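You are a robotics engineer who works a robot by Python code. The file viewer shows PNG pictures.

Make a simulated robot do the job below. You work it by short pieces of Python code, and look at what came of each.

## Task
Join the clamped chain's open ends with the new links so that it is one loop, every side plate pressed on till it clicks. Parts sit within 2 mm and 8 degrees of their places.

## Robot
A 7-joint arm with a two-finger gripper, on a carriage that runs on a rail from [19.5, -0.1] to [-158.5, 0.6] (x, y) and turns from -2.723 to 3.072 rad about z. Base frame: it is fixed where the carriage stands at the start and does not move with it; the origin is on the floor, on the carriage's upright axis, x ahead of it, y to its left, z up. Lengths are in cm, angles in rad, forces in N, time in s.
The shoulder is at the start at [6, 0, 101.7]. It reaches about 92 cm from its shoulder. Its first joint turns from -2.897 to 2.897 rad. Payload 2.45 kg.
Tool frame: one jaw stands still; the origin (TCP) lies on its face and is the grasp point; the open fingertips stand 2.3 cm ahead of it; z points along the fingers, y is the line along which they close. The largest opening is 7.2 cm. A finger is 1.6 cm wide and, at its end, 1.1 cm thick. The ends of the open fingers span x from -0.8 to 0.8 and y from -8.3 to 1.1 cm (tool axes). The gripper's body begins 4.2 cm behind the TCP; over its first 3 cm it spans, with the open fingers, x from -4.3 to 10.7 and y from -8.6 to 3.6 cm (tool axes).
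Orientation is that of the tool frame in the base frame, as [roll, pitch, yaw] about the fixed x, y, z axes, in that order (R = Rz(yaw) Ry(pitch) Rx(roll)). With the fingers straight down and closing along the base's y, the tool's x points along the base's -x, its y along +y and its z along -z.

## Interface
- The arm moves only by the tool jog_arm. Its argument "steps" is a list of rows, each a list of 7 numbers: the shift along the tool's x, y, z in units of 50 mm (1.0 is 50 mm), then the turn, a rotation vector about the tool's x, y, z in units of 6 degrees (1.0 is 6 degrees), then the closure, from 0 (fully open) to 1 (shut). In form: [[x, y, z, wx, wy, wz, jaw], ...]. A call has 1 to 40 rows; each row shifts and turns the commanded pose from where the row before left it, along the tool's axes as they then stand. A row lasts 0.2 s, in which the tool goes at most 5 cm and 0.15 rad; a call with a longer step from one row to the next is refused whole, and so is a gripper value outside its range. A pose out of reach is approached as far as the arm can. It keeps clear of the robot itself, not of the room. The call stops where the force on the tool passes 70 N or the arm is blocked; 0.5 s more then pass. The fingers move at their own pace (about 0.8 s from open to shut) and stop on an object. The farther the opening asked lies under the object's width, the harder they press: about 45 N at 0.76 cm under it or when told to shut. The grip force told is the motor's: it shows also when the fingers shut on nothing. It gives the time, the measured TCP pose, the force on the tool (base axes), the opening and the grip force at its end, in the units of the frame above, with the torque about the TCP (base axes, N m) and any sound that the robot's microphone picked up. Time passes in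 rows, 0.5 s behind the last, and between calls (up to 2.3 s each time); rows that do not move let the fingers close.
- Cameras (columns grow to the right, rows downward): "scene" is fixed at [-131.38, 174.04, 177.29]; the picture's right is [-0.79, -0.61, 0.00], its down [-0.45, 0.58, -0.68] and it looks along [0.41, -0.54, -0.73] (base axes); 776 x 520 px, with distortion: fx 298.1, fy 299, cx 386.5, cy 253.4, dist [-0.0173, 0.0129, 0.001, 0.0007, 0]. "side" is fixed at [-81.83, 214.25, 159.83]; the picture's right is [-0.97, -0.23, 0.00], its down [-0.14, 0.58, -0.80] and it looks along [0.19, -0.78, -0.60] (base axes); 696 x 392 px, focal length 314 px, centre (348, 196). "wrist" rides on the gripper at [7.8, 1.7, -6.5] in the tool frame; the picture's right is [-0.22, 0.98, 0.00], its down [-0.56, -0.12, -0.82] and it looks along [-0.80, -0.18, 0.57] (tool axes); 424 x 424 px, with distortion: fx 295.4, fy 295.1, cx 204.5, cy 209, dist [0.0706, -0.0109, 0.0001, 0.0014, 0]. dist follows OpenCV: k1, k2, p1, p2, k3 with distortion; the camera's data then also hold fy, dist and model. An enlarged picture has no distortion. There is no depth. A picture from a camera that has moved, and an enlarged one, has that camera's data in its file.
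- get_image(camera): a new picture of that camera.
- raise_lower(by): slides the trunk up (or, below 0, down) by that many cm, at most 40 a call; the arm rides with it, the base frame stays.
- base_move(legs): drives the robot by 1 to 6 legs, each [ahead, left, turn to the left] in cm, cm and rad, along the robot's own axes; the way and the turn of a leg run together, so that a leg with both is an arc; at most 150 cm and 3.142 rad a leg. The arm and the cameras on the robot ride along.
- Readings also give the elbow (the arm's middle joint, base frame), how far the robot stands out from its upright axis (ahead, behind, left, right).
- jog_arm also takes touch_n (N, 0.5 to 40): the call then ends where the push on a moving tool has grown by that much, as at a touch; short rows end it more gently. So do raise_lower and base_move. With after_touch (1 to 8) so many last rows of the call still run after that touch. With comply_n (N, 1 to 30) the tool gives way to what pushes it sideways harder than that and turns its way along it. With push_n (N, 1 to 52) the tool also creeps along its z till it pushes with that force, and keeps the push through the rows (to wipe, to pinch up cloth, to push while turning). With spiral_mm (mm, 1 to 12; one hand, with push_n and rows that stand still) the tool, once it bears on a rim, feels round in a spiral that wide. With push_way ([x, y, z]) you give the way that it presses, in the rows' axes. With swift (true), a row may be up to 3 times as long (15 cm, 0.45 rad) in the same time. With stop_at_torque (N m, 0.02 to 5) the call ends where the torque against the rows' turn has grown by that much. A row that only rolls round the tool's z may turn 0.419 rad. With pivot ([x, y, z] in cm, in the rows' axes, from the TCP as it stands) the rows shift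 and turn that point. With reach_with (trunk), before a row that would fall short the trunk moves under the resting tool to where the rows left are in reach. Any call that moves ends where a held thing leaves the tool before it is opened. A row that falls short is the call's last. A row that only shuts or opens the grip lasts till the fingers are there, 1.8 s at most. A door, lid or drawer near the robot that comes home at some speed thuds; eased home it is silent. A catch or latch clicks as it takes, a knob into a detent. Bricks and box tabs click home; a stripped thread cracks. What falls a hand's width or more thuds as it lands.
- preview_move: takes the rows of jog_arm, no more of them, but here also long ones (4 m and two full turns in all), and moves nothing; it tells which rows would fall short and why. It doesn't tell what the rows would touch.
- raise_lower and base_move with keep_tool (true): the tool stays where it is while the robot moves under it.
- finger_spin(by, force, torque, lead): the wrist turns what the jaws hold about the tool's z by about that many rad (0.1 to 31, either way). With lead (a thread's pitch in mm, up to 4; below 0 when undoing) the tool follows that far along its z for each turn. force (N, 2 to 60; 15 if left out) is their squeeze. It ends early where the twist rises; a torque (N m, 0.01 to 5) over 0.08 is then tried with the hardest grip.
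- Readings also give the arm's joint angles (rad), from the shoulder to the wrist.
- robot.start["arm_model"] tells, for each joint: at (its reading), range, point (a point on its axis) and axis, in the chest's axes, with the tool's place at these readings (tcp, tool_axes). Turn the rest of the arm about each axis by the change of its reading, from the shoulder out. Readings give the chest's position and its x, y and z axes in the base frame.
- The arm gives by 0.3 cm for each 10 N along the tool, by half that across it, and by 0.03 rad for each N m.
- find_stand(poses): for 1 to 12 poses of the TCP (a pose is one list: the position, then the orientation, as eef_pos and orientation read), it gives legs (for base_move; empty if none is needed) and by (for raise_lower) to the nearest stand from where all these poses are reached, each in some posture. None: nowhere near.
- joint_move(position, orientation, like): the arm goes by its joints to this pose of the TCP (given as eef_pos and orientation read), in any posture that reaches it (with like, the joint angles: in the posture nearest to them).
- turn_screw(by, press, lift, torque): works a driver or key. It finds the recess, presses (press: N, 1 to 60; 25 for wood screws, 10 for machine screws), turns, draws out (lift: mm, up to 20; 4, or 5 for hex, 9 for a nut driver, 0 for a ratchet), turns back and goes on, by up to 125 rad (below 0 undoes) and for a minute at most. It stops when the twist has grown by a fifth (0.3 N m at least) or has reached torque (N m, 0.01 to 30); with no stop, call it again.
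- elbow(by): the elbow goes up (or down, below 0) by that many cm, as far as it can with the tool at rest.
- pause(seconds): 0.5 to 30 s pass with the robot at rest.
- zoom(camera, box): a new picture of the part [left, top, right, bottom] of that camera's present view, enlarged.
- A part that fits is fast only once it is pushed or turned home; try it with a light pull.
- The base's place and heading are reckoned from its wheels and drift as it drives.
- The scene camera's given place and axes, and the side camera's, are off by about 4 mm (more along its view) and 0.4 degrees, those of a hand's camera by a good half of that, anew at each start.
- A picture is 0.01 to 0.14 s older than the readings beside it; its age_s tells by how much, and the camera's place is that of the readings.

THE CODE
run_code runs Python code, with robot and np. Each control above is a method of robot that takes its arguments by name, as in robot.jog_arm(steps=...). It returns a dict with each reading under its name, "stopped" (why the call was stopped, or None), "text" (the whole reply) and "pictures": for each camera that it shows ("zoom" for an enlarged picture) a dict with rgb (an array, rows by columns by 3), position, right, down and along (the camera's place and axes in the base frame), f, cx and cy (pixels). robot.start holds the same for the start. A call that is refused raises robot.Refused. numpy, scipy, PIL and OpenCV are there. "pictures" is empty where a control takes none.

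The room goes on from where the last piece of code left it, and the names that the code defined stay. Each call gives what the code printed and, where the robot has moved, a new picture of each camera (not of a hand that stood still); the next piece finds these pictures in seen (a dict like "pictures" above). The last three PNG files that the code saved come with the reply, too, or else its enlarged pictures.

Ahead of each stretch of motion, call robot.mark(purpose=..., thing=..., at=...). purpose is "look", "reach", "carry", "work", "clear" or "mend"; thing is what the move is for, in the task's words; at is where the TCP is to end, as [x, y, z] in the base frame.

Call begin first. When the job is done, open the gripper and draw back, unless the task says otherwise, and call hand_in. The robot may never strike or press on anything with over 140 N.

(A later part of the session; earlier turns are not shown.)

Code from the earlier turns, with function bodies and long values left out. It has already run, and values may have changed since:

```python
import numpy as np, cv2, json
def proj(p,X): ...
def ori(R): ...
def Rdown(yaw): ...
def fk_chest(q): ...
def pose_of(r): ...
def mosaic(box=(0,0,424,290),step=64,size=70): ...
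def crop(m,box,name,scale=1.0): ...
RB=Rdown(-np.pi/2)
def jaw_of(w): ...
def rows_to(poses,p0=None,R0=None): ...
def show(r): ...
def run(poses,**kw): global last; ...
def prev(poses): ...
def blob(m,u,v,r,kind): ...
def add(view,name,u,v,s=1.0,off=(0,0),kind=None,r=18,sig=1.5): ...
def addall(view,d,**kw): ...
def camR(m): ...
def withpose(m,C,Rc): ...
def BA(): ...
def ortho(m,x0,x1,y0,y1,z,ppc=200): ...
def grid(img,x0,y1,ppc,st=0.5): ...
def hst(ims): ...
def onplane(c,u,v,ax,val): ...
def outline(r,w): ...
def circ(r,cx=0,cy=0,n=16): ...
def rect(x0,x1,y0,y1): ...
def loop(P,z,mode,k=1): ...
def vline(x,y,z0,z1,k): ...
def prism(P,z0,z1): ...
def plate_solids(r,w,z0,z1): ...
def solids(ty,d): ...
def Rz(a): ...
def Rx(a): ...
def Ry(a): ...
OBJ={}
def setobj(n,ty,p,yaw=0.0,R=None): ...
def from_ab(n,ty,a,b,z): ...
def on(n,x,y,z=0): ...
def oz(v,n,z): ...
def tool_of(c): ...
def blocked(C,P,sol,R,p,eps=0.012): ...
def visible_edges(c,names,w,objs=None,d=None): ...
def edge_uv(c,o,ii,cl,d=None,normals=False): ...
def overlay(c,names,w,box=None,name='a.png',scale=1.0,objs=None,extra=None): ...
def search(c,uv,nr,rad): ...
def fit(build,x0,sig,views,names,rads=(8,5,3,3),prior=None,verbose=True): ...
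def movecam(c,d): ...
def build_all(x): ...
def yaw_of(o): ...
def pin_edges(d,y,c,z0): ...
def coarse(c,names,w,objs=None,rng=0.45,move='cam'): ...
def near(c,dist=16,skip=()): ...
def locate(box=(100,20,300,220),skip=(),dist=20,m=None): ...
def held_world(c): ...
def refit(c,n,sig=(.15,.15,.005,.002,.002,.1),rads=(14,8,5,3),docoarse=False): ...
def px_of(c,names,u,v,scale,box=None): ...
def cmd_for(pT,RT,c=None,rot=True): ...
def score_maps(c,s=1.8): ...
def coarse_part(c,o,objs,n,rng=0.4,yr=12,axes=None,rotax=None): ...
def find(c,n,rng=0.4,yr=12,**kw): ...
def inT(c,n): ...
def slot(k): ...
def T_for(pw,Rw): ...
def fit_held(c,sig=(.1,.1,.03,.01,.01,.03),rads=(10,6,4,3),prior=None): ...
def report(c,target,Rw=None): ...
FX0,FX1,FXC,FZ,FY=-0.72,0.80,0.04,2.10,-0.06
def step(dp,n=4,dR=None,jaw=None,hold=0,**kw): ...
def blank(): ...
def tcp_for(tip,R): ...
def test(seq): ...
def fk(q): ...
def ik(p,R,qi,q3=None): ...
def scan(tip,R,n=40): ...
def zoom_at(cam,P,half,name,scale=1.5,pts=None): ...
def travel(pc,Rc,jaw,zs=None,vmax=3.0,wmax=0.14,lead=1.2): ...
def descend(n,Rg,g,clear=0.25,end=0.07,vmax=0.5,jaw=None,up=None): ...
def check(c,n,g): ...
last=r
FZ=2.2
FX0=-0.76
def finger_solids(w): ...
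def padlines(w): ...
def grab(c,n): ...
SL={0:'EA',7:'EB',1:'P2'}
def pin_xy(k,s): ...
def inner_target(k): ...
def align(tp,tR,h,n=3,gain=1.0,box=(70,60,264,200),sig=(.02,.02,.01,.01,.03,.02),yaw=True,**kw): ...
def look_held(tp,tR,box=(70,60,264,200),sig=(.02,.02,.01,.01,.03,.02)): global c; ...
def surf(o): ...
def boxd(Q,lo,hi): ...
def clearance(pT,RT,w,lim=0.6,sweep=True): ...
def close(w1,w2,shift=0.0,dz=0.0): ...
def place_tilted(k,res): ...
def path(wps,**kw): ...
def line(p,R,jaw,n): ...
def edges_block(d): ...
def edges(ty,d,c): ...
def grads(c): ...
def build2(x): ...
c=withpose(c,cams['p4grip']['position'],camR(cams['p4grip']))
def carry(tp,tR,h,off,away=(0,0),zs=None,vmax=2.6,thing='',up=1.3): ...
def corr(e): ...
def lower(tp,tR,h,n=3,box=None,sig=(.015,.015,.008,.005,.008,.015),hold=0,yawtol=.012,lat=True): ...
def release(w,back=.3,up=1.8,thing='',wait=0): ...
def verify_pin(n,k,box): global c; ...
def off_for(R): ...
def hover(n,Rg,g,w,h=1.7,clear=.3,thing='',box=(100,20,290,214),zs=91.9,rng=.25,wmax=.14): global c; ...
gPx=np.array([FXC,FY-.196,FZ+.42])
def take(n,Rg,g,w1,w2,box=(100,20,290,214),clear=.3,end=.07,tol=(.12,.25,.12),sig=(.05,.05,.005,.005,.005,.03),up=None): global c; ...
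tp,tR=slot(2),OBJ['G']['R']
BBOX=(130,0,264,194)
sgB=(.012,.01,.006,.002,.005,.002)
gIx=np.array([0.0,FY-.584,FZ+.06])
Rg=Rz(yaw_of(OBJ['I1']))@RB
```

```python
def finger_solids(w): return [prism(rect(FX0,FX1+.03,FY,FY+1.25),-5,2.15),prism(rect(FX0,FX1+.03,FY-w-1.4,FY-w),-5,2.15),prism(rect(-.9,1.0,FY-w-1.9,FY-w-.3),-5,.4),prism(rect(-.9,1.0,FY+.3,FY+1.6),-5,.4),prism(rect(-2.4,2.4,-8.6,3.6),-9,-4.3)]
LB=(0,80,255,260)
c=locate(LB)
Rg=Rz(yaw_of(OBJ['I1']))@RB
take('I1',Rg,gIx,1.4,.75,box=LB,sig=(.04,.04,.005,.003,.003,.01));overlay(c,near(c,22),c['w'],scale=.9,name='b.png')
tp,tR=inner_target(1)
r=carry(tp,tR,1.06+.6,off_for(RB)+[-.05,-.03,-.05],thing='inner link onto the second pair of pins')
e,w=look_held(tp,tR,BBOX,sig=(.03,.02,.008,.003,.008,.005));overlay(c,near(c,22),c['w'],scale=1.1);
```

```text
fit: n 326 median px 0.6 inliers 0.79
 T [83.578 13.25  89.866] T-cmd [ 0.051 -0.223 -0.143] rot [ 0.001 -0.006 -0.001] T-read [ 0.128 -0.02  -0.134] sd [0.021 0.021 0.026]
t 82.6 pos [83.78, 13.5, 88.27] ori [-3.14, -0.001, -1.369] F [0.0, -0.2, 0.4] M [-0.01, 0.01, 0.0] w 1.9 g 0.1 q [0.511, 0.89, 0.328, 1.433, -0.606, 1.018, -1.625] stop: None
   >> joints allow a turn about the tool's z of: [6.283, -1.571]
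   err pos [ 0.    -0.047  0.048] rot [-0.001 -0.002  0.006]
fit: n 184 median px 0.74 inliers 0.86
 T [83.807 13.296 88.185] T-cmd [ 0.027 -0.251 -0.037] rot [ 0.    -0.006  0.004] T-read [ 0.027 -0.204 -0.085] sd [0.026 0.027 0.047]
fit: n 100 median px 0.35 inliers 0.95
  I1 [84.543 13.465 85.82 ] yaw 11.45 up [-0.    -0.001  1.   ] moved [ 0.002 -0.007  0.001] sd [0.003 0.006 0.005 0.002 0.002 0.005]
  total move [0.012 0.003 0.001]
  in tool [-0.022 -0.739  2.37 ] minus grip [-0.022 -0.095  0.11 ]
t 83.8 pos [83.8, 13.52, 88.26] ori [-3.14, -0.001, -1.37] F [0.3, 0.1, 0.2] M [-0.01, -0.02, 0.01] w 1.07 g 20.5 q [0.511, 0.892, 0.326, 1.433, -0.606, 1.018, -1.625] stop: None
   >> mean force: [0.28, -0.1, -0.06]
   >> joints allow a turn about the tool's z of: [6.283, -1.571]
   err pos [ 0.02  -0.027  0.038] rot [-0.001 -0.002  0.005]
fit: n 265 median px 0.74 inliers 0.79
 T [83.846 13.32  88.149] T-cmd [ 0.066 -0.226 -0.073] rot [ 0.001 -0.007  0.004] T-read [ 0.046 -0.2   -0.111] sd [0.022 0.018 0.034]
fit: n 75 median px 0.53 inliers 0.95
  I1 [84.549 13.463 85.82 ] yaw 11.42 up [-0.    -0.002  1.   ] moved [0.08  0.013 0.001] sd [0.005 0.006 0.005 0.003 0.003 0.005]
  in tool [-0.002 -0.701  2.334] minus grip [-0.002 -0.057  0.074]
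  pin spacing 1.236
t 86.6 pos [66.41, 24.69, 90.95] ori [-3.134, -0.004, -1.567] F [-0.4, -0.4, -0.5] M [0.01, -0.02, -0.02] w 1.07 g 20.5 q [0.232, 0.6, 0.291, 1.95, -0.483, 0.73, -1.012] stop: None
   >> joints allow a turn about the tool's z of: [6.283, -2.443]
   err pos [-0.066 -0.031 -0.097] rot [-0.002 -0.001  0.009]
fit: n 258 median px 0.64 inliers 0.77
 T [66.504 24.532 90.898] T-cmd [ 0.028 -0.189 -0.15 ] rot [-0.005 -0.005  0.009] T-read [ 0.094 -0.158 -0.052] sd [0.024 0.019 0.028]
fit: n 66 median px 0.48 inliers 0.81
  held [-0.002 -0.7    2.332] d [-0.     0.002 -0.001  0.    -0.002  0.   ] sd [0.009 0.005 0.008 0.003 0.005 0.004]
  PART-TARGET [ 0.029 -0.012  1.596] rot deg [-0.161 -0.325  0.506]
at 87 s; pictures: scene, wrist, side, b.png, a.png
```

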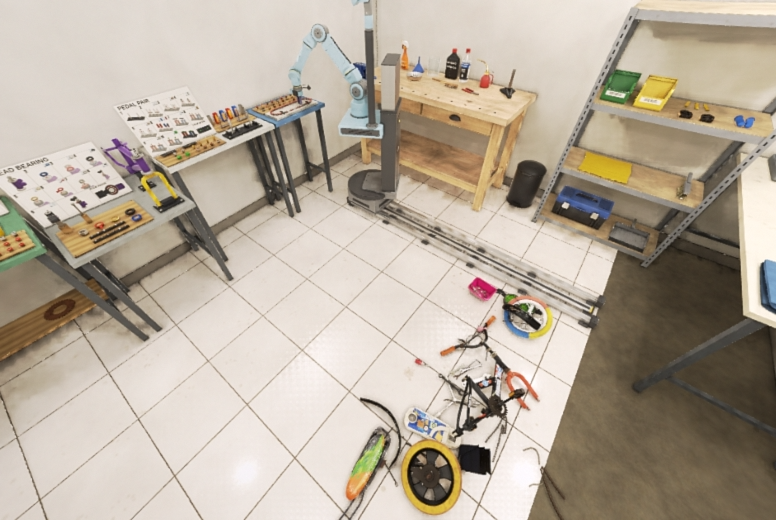

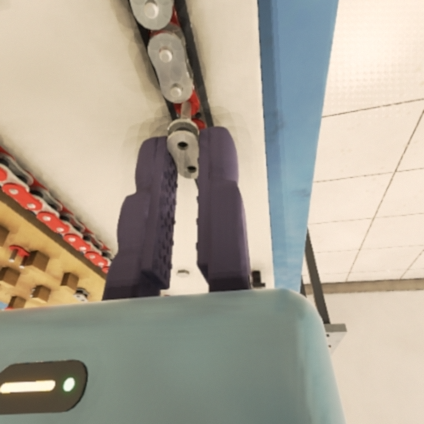

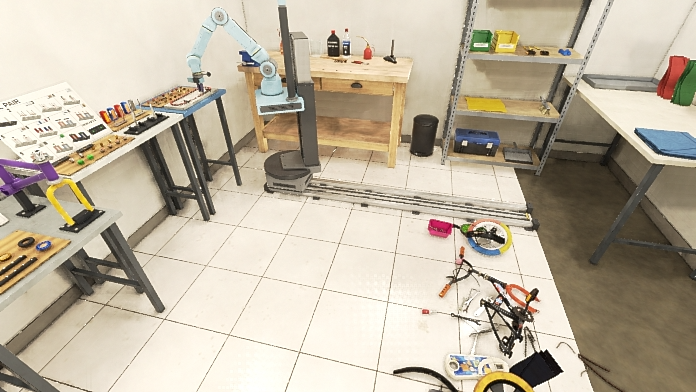

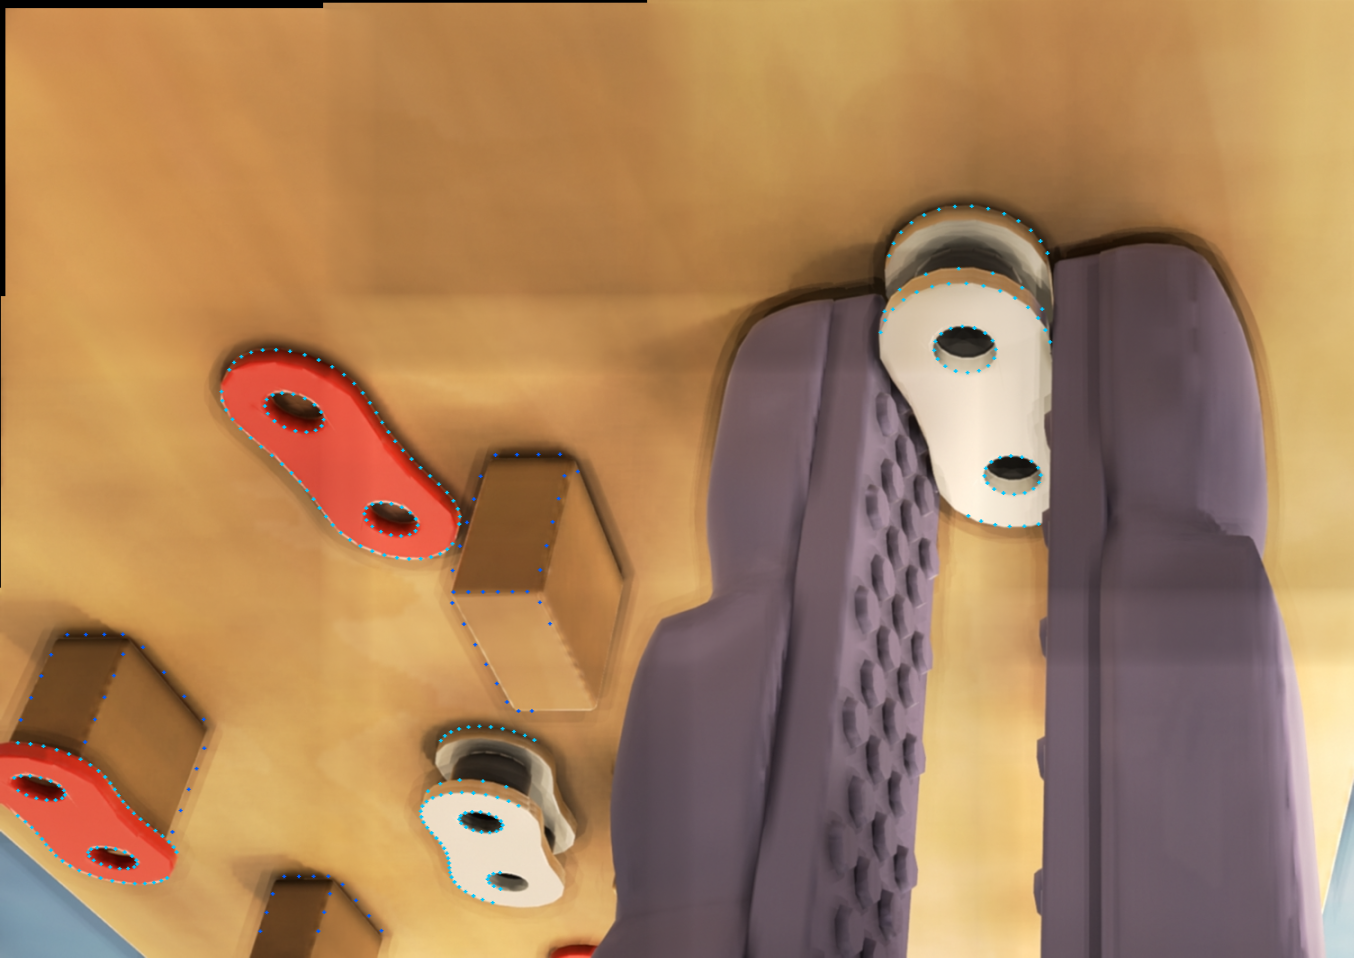

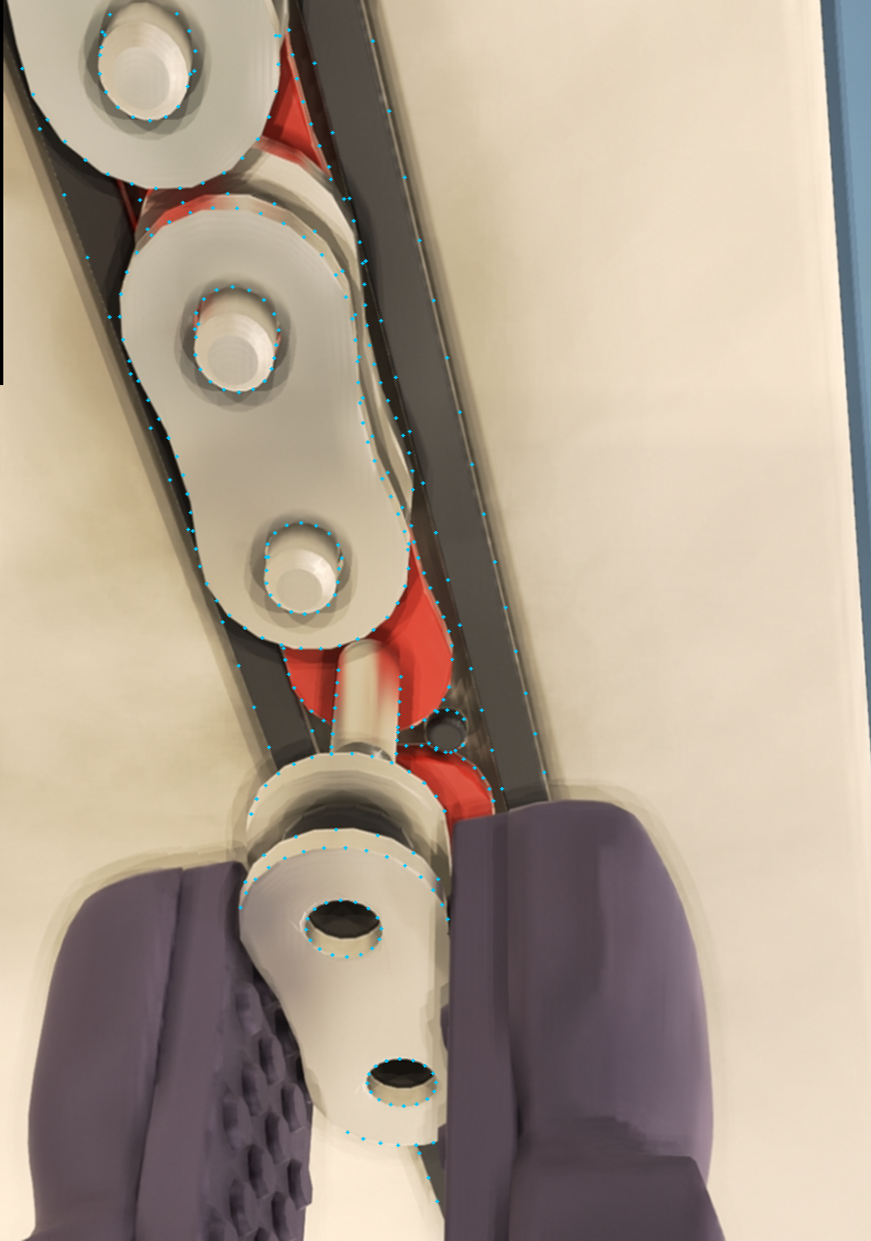

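```python
def meanF(r):
    for l in r['text'].split('\n'):
        if l.startswith('mean force'): return np.array(eval(l.split(':')[1]))
    return np.array(r['wrist_force'])
def thread(tp,tR,box,sig,h_end):
    e,w=lower(tp,tR,1.06+.13,n=3,box=box,sig=sig)
    if np.abs(e[:2]).max()>.065: e,w=lower(tp,tR,1.06+.08,n=1,box=box,sig=sig)
    e,w=lower(tp,tR,1.06-.2,n=4,box=box,sig=(.03,.02,.03,.02,.05,.02),hold=2)
    F=meanF(last);assert e[2]<.95 and F[2]<4 and np.abs(w[:2]).max()<.08,'did not start'
    e,w=lower(tp,tR,h_end,n=int(np.ceil((e[2]-h_end)/.2))+1,box=box,sig=(.03,.02,.03,.02,.05,.02),hold=2,lat=False,yawtol=1)
    return e,w
e,w=thread(tp,tR,BBOX,sgB,0.03)
overlay(c,near(c,22),c['w'],box=(800,400,1500,1100),scale=1.5);
```

```text
PART-TARGET [ 0.029 -0.012  1.596] rot deg [-0.161 -0.325  0.506]
t 87.5 pos [66.47, 24.71, 90.69] ori [-3.137, -0.006, -1.578] F [0.5, -0.9, -0.4] M [-0.02, 0.0, -0.01] w 1.07 g 20.4 q [0.229, 0.607, 0.288, 1.951, -0.482, 0.721, -1.002] stop: None
   >> joints allow a turn about the tool's z of: [6.283, -2.443]
   err pos [ 0.007 -0.016  0.048] rot [-0.004  0.002 -0.002]
fit: n 245 median px 0.64 inliers 0.75
 T [66.5   24.557 90.576] T-cmd [ 0.038 -0.17  -0.066] rot [-0.004 -0.006  0.001] T-read [ 0.03  -0.153 -0.114] sd [0.023 0.019 0.027]
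fit: n 66 median px 0.48 inliers 0.8
  held [-0.002 -0.7    2.331] d [-0.     0.    -0.001  0.    -0.001  0.   ] sd [0.007 0.004 0.005 0.002 0.004 0.002]
  PART-TARGET [0.026 0.008 1.275] rot deg [-0.076 -0.358  0.029]
  PART-TARGET [0.026 0.008 1.275] rot deg [-0.076 -0.358  0.029]
t 88.8 pos [66.43, 24.81, 90.18] ori [-3.137, -0.006, -1.578] F [0.0, -0.4, -0.2] M [0.02, 0.01, -0.01] w 1.07 g 20.8 q [0.225, 0.616, 0.283, 1.953, -0.482, 0.71, -0.995] stop: None
   >> mean force: [-0.23, 0.17, 0.09]
   >> joints allow a turn about the tool's z of: [6.283, -2.443]
   err pos [-0.021  0.088 -0.047] rot [-0.004  0.002 -0.002]
fit: n 225 median px 0.82 inliers 0.69
 T [66.498 24.575 90.111] T-cmd [ 0.047 -0.147 -0.116] rot [-0.006 -0.005  0.001] T-read [ 0.068 -0.235 -0.069] sd [0.023 0.021 0.026]
fit: n 68 median px 0.44 inliers 0.91
  held [ 0.007 -0.702  2.322] d [ 0.009 -0.002 -0.01   0.006 -0.     0.   ] sd [0.019 0.009 0.019 0.011 0.006 0.006]
  PART-TARGET [0.025 0.013 0.819] rot deg [-0.18  -0.67   0.001]
  PART-TARGET [0.025 0.013 0.819] rot deg [-0.18  -0.67   0.001]
t 90.3 pos [66.5, 24.71, 89.39] ori [-3.137, -0.006, -1.578] F [0.0, -0.1, 0.4] M [0.0, 0.0, -0.03] w 1.07 g 20.4 q [0.222, 0.63, 0.278, 1.957, -0.483, 0.688, -0.983] stop: None
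   >> mean force: [-1.27, 0.45, 0.03]
   >> joints allow a turn about the tool's z of: [6.283, -2.443]
   err pos [ 0.049 -0.012 -0.048] rot [-0.004  0.002 -0.002]
fit: n 227 median px 0.69 inliers 0.7
 T [66.506 24.528 89.323] T-cmd [ 0.056 -0.194 -0.115] rot [-0.004 -0.005  0.001] T-read [ 0.006 -0.182 -0.067] sd [0.021 0.016 0.024]
fit: n 43 median px 0.28 inliers 0.83
  held [ 0.009 -0.704  2.32 ] d [ 0.002 -0.002 -0.002  0.004  0.     0.   ] sd [0.021 0.01  0.02  0.012 0.007 0.008]
  PART-TARGET [ 0.034 -0.032  0.033] rot deg [-0.102 -0.858 -0.013]
at 90 s; pictures: scene, wrist, side, a.png
```

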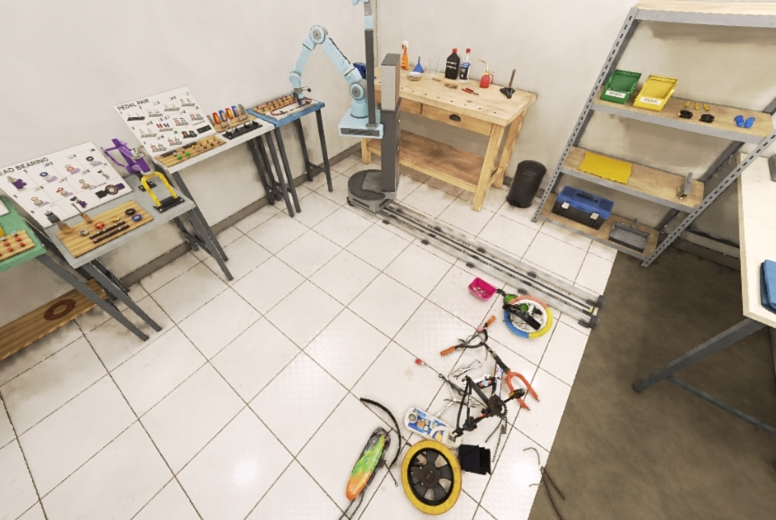

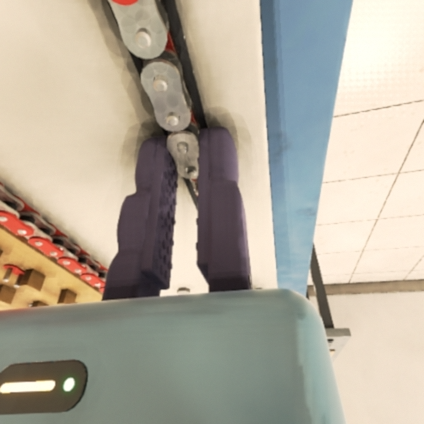

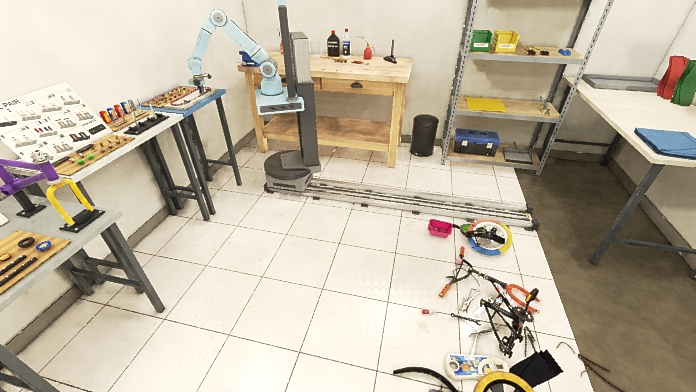

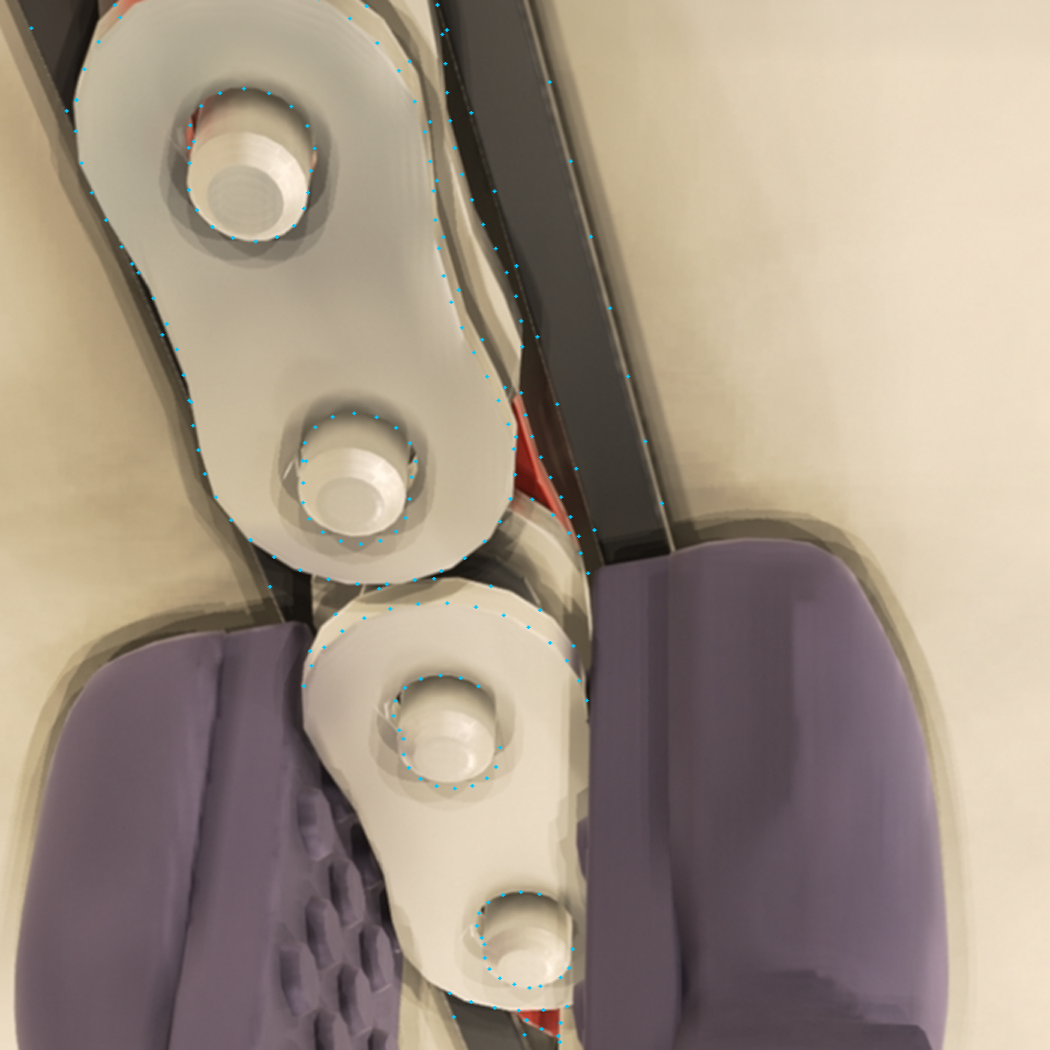

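```python
IN={0:'I3'}
def verify_inner(n,k,box,also=()):
    global c
    tp,tR=inner_target(k);setobj(n,'inner',tp,R=tR);IN[k]=n;mov=[SL[j] for j in(k,k+1) if 0<j<7]
    c=locate(box,skip=[n]+mov);refit(c,n,sig=(.04,.04,.1,.02,.02,.04),rads=(8,5,3));print('  off its seat by',OBJ[n]['p']-tp,OBJ[n]['R'][:,2])
    for m_ in mov: refit(c,m_,sig=(.03,.03,.003,.002,.002,.03),rads=(8,5,3))
    tp,tR=inner_target(k);setobj(n,'inner',tp,R=tR);refit(c,n,sig=(.015,.015,.003,.002,.002,.02),rads=(4,3))
r=release(1.9,back=.35,up=2.0,thing='inner link on the second pair of pins')
verify_inner('I1',1,BBOX);overlay(c,near(c,22),c['w'],scale=1.0,name='b.png')
Rg=Rz(yaw_of(OBJ['I4']))@RB
hover('I4',Rg,gIx,1.9,h=1.7,thing='inner link on its block',box=(40,20,294,214));overlay(c,near(c,22),c['w'],scale=.9);
```

```text
t 92.1 pos [66.02, 24.71, 91.5] ori [-3.132, -0.001, -1.576] F [-0.8, -0.5, -0.4] M [0.03, 0.0, -0.02] w 1.86 g 0.1 q [0.232, 0.586, 0.293, 1.96, -0.476, 0.728, -1.005] stop: None
   >> joints allow a turn about the tool's z of: [6.283, -2.443]
   err pos [-0.081 -0.014  0.064] rot [ 0.001 -0.003  0.   ]
  pin spacing 1.236
fit: n 220 median px 0.45 inliers 0.82
 T [66.173 24.537 91.362] T-cmd [ 0.072 -0.187 -0.074] rot [ 0.001 -0.008  0.001] T-read [ 0.153 -0.173 -0.138] sd [0.026 0.023 0.03 ]
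fit: n 93 median px 0.55 inliers 0.88
  I1 [67.229 24.527 86.974] yaw -0.27 up [-0.    -0.007  1.   ] moved [ 0.027 -0.006 -0.004] sd [0.01  0.027 0.033 0.008 0.009 0.006]
  off its seat by [ 0.027 -0.006 -0.004] [-0.    -0.007  1.   ]
fit: n 30 median px 0.27 inliers 0.9
  P2 [67.195 23.251 86.828] yaw -0.78 up [ 0. -0.  1.] moved [-0.   -0.03 -0.  ] sd [0.005 0.007 0.003 0.002 0.002 0.007]
fit: n 41 median px 0.4 inliers 0.88
  P1 [67.208 25.793 86.828] yaw -0.07 up [ 0. -0.  1.] moved [0.005 0.007 0.   ] sd [0.005 0.009 0.003 0.002 0.002 0.008]
  pin spacing 1.273
fit: n 88 median px 0.51 inliers 0.84
  I1 [67.226 24.521 86.978] yaw -0.35 up [ 0. -0.  1.] moved [ 0.021 -0.001  0.   ] sd [0.003 0.005 0.003 0.002 0.002 0.006]
clearance [('b4', 'fix', 0.57), ('I4', 'fix', 0.3), ('I4', 'mov', 0.43)]
t 94.5 pos [87.32, 29.71, 91.23] ori [-3.135, -0.003, -1.566] F [-0.3, -0.7, 0.6] M [0.03, -0.03, -0.01] w 1.86 g 0.0 q [0.194, 1.054, 0.25, 0.937, -0.634, 1.382, -1.442] stop: None
   >> joints allow a turn about the tool's z of: [5.76, -1.745]
   err pos [-0.075  0.015  0.02 ] rot [-0.003 -0.007  0.007]
fit: n 361 median px 0.54 inliers 0.78
 T [87.391 29.551 91.227] T-cmd [-0.004 -0.144  0.017] rot [-0.004 -0.01   0.006] T-read [ 0.071 -0.159 -0.003] sd [0.019 0.014 0.016]
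fit: n 112 median px 0.56 inliers 0.85
  I4 [88.39  29.552 87.221] yaw -0.39 up [-0. -0.  1.] moved [ 0.002 -0.002  0.001] sd [0.003 0.006 0.005 0.002 0.002 0.005]
  total move [-0.008  0.008  0.001]
at 95 s; pictures: scene, wrist, side, b.png, a.png
```

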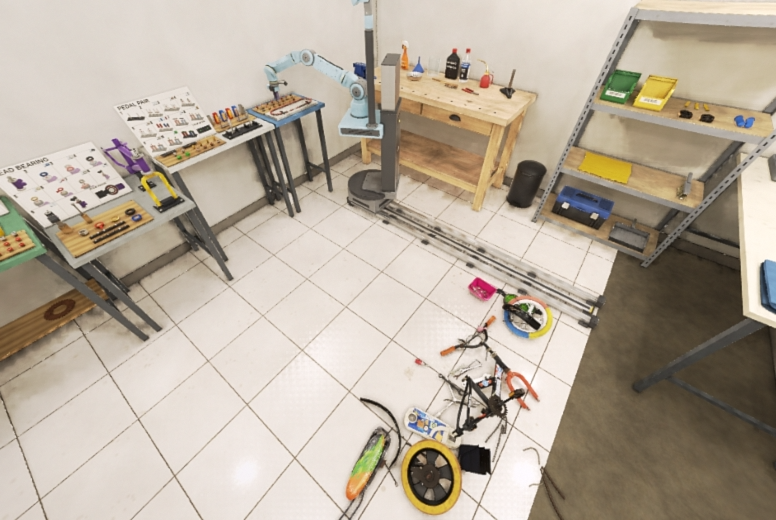

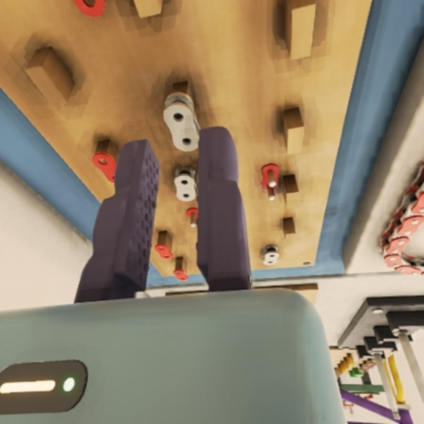

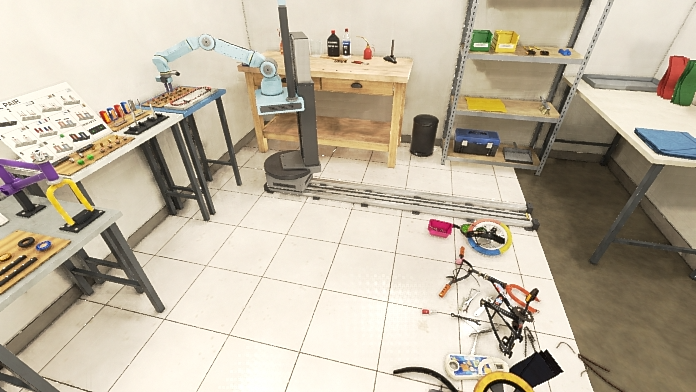

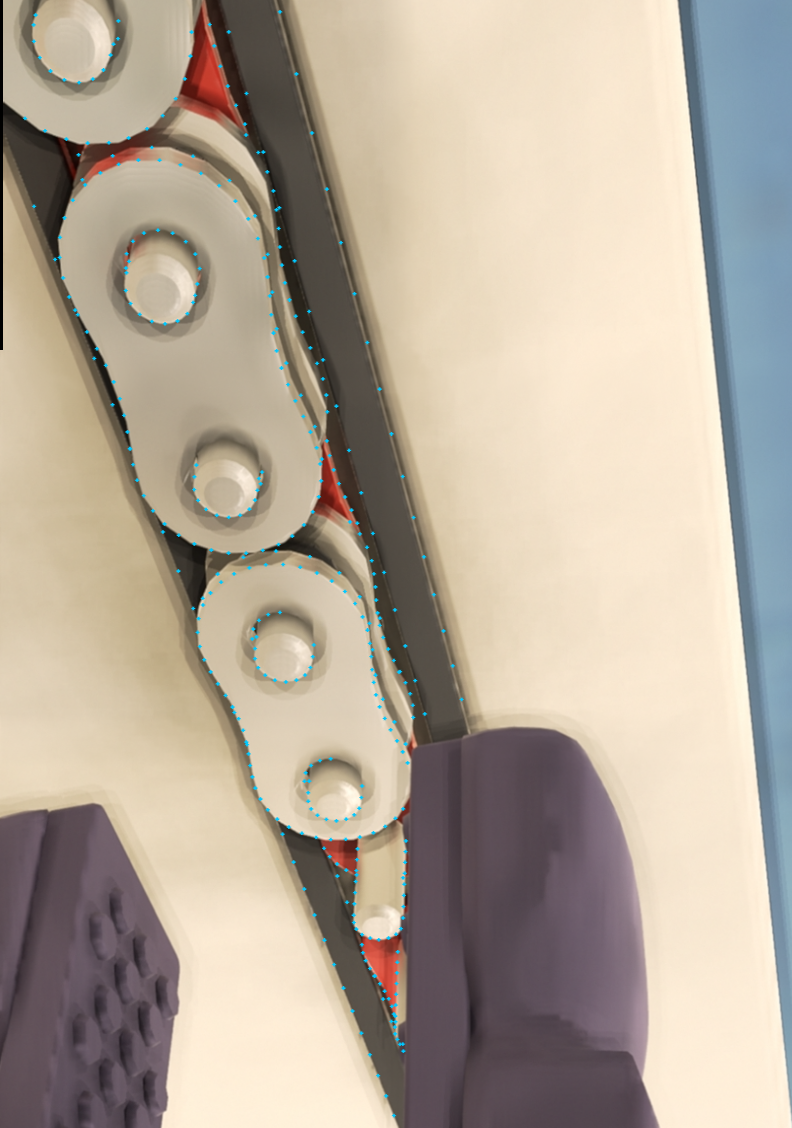

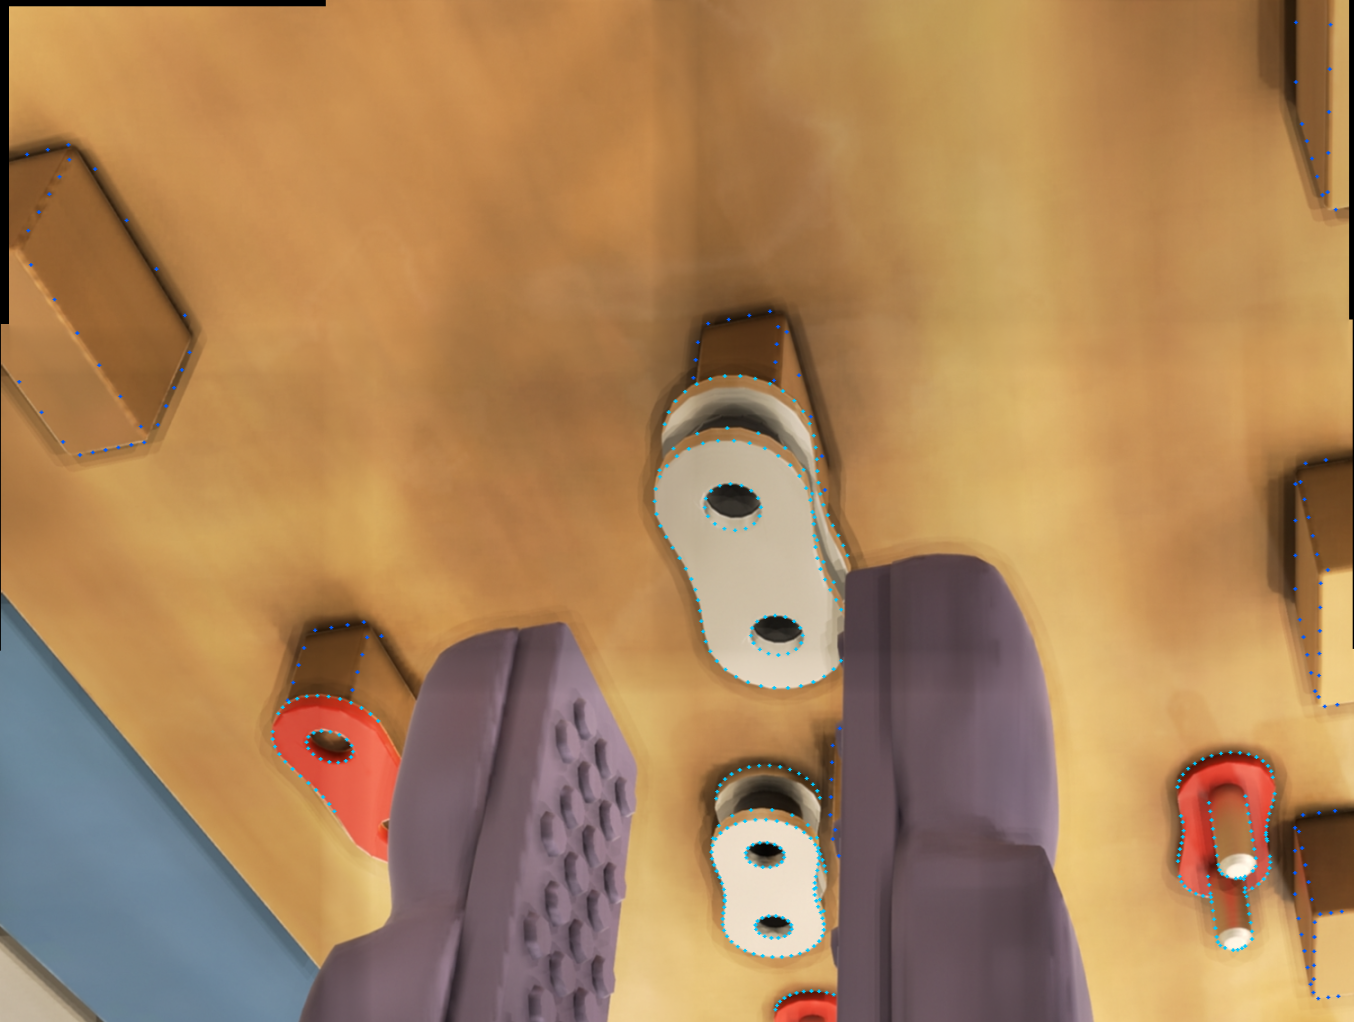

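```python
gIx=np.array([0.0,-.70,FZ+.06]);Rg=Rz(yaw_of(OBJ['I4']))@RB
take('I4',Rg,gIx,1.4,.75,box=(40,20,294,214),clear=.28,end=.08,sig=(.04,.04,.005,.003,.003,.01))
tp,tR=inner_target(2)
r=carry(tp,tR,1.06+.55,np.array([.04,-.18,-.11]),thing='inner link onto the third pair of pins')
e,w=look_held(tp,tR,BBOX,sig=(.03,.02,.008,.003,.008,.005));overlay(c,near(c,22),c['w'],scale=1.1);
```

```text
t 96.3 pos [87.55, 29.67, 89.44] ori [-3.141, 0.003, -1.574] F [-0.2, 0.5, 0.1] M [0.04, -0.03, -0.01] w 1.86 g 0.1 q [0.199, 1.082, 0.253, 0.937, -0.623, 1.351, -1.426] stop: None
   >> joints allow a turn about the tool's z of: [5.76, -1.745]
   err pos [-0.065 -0.031 -0.024] rot [ 0.003 -0.001  0.004]
fit: n 213 median px 0.46 inliers 0.82
 T [87.588 29.54  89.388] T-cmd [-0.027 -0.16  -0.076] rot [ 0.002 -0.005  0.003] T-read [ 0.038 -0.13  -0.052] sd [0.022 0.01  0.02 ]
fit: n 98 median px 0.66 inliers 0.86
  I4 [88.391 29.556 87.222] yaw -0.26 up [-0.    -0.001  1.   ] moved [-0.009 -0.006  0.001] sd [0.004 0.006 0.005 0.002 0.002 0.006]
  total move [0.001 0.004 0.001]
  in tool [-0.013 -0.793  2.17 ] minus grip [-0.013 -0.093 -0.09 ]
t 97.3 pos [87.54, 29.67, 89.45] ori [-3.141, 0.003, -1.574] F [0.5, -0.1, 0.2] M [0.04, -0.02, -0.01] w 1.08 g 20.6 q [0.199, 1.082, 0.253, 0.937, -0.621, 1.351, -1.426] stop: None
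   >> mean force: [-0.2, 0.01, -0.09]
   >> joints allow a turn about the tool's z of: [5.76, -1.745]
   err pos [-0.075 -0.031 -0.014] rot [ 0.003 -0.001  0.004]
fit: n 239 median px 0.52 inliers 0.83
 T [87.574 29.538 89.402] T-cmd [-0.04  -0.163 -0.062] rot [ 0.002 -0.005  0.003] T-read [ 0.034 -0.132 -0.048] sd [0.017 0.011 0.02 ]
fit: n 65 median px 0.54 inliers 0.85
  I4 [88.301 29.591 87.222] yaw -0.4 up [-0.    -0.001  1.   ] moved [-0.018  0.035  0.001] sd [0.005 0.007 0.005 0.003 0.003 0.006]
  in tool [-0.051 -0.715  2.183] minus grip [-0.051 -0.015 -0.077]
  pin spacing 1.351
t 99.9 pos [66.33, 27.14, 90.95] ori [-3.139, 0.006, -1.568] F [1.2, 0.0, 0.0] M [-0.01, -0.02, 0.0] w 1.08 g 21.1 q [0.199, 0.623, 0.309, 1.911, -0.489, 0.75, -0.977] stop: None
   >> joints allow a turn about the tool's z of: [6.283, -2.443]
   err pos [-0.116 -0.09   0.072] rot [0.004 0.002 0.004]
fit: n 246 median px 0.47 inliers 0.8
 T [66.401 27.012 90.802] T-cmd [-0.045 -0.218 -0.076] rot [ 0.002 -0.005  0.006] T-read [ 0.071 -0.128 -0.148] sd [0.024 0.018 0.027]
fit: n 66 median px 0.58 inliers 0.82
  held [-0.05  -0.711  2.182] d [ 0.001  0.004 -0.001  0.    -0.001  0.   ] sd [0.009 0.005 0.008 0.003 0.005 0.004]
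  PART-TARGET [-0.079 -0.032  1.649] rot deg [ 0.165 -0.288  0.311]
at 100 s; pictures: scene, wrist, side, a.png
```

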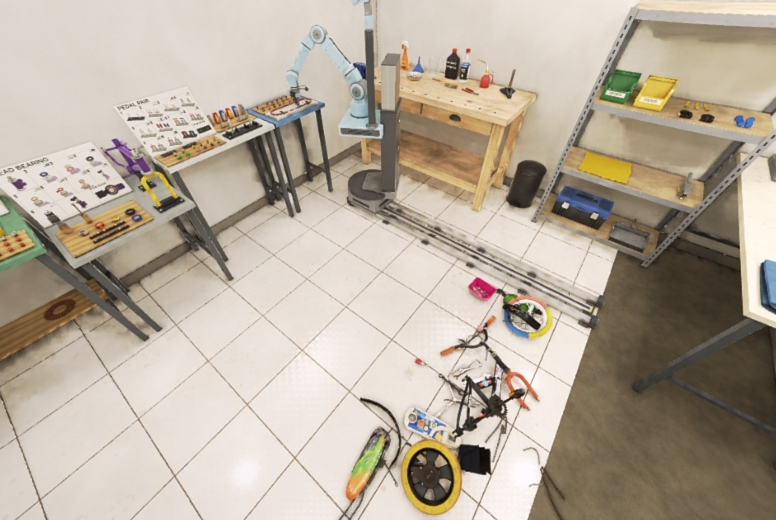

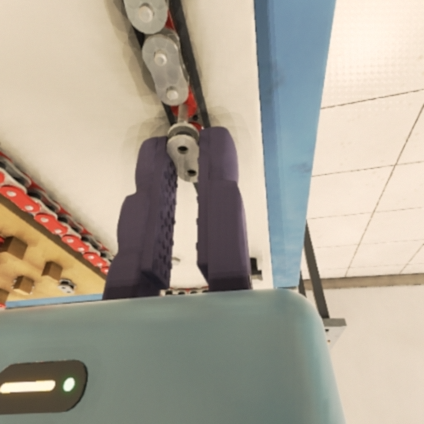

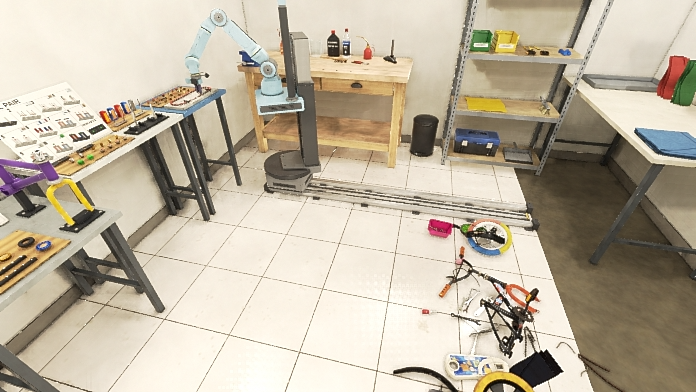

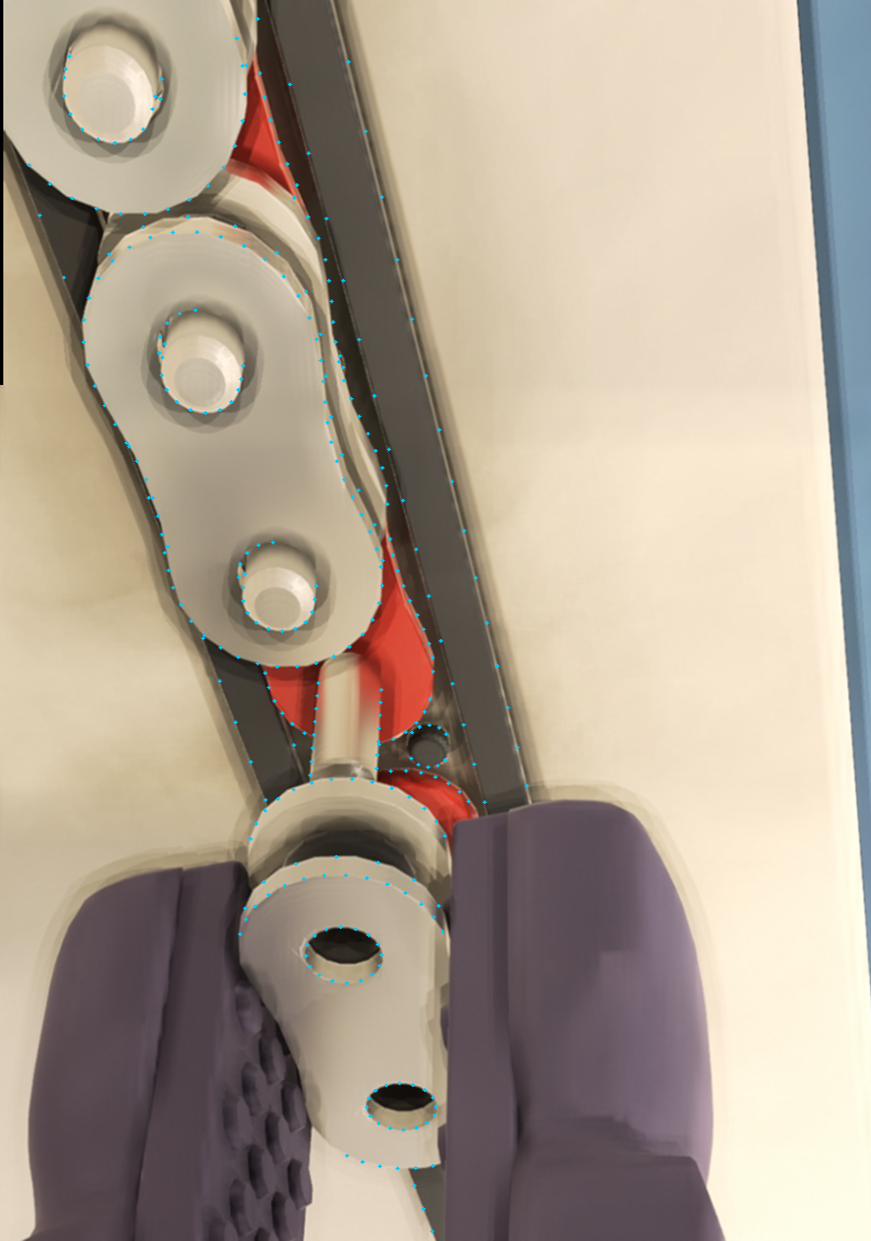

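```python
e,w=thread(tp,tR,BBOX,sgB,0.08)
overlay(c,near(c,22),c['w'],box=(800,400,1500,1100),scale=1.5);
```

```text
PART-TARGET [-0.079 -0.032  1.649] rot deg [ 0.165 -0.288  0.311]
t 100.8 pos [66.35, 27.1, 90.35] ori [-3.139, 0.006, -1.568] F [-0.2, 0.1, -0.1] M [0.01, -0.02, 0.01] w 1.08 g 20.8 q [0.197, 0.634, 0.304, 1.911, -0.49, 0.74, -0.972] stop: None
   >> joints allow a turn about the tool's z of: [6.283, -2.443]
   err pos [-0.14  -0.144 -0.069] rot [0.004 0.002 0.004]
fit: n 225 median px 0.54 inliers 0.79
 T [66.497 27.013 90.284] T-cmd [ 0.008 -0.232 -0.135] rot [ 0.002 -0.004  0.006] T-read [ 0.147 -0.087 -0.066] sd [0.023 0.018 0.026]
fit: n 63 median px 0.6 inliers 0.79
  held [-0.049 -0.71   2.182] d [ 0.001  0.001 -0.001 -0.    -0.     0.   ] sd [0.007 0.004 0.005 0.002 0.004 0.002]
  PART-TARGET [ 0.015 -0.03   1.13 ] rot deg [ 0.221 -0.229  0.295]
  PART-TARGET [ 0.015 -0.03   1.13 ] rot deg [ 0.221 -0.229  0.295]
t 102.1 pos [66.39, 27.23, 90.22] ori [-3.139, 0.006, -1.568] F [0.2, 0.2, -0.1] M [0.01, 0.0, 0.0] w 1.08 g 20.3 q [0.195, 0.637, 0.302, 1.911, -0.49, 0.735, -0.97] stop: None
   >> mean force: [0.27, -0.06, -0.12]
   >> joints allow a turn about the tool's z of: [6.283, -2.443]
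   err pos [-0.093 -0.028  0.072] rot [0.004 0.002 0.004]
fit: n 215 median px 0.55 inliers 0.76
 T [66.503 27.017 90.07 ] T-cmd [ 0.02  -0.241 -0.078] rot [ 0.002 -0.003  0.006] T-read [ 0.113 -0.213 -0.15 ] sd [0.023 0.019 0.026]
fit: n 64 median px 0.55 inliers 0.85
  held [-0.041 -0.707  2.173] d [ 0.009  0.003 -0.009 -0.001  0.     0.001] sd [0.019 0.01  0.019 0.011 0.006 0.006]
  PART-TARGET [ 0.016 -0.036  0.925] rot deg [ 0.165 -0.133  0.28 ]
  PART-TARGET [ 0.016 -0.036  0.925] rot deg [ 0.165 -0.133  0.28 ]
t 103.8 pos [66.46, 27.23, 89.15] ori [-3.139, 0.006, -1.568] F [0.2, 0.5, -0.1] M [-0.01, -0.01, 0.0] w 1.08 g 20.5 q [0.19, 0.653, 0.295, 1.915, -0.492, 0.712, -0.956] stop: None
   >> mean force: [-0.27, -0.02, 0.11]
   >> joints allow a turn about the tool's z of: [6.283, -2.443]
   err pos [-0.023 -0.028 -0.153] rot [0.004 0.002 0.004]
fit: n 204 median px 0.95 inliers 0.56
 T [66.524 27.028 89.21 ] T-cmd [ 0.041 -0.231 -0.093] rot [ 0.001 -0.004  0.006] T-read [ 0.064 -0.202  0.06 ] sd [0.022 0.017 0.026]
fit: n 39 median px 0.34 inliers 0.83
  held [-0.039 -0.705  2.171] d [ 0.002  0.002 -0.002 -0.001 -0.    -0.   ] sd [0.021 0.011 0.02  0.012 0.007 0.008]
  PART-TARGET [ 0.037 -0.029  0.067] rot deg [ 0.126 -0.153  0.339]
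at 104 s; pictures: scene, wrist, side, a.png
```

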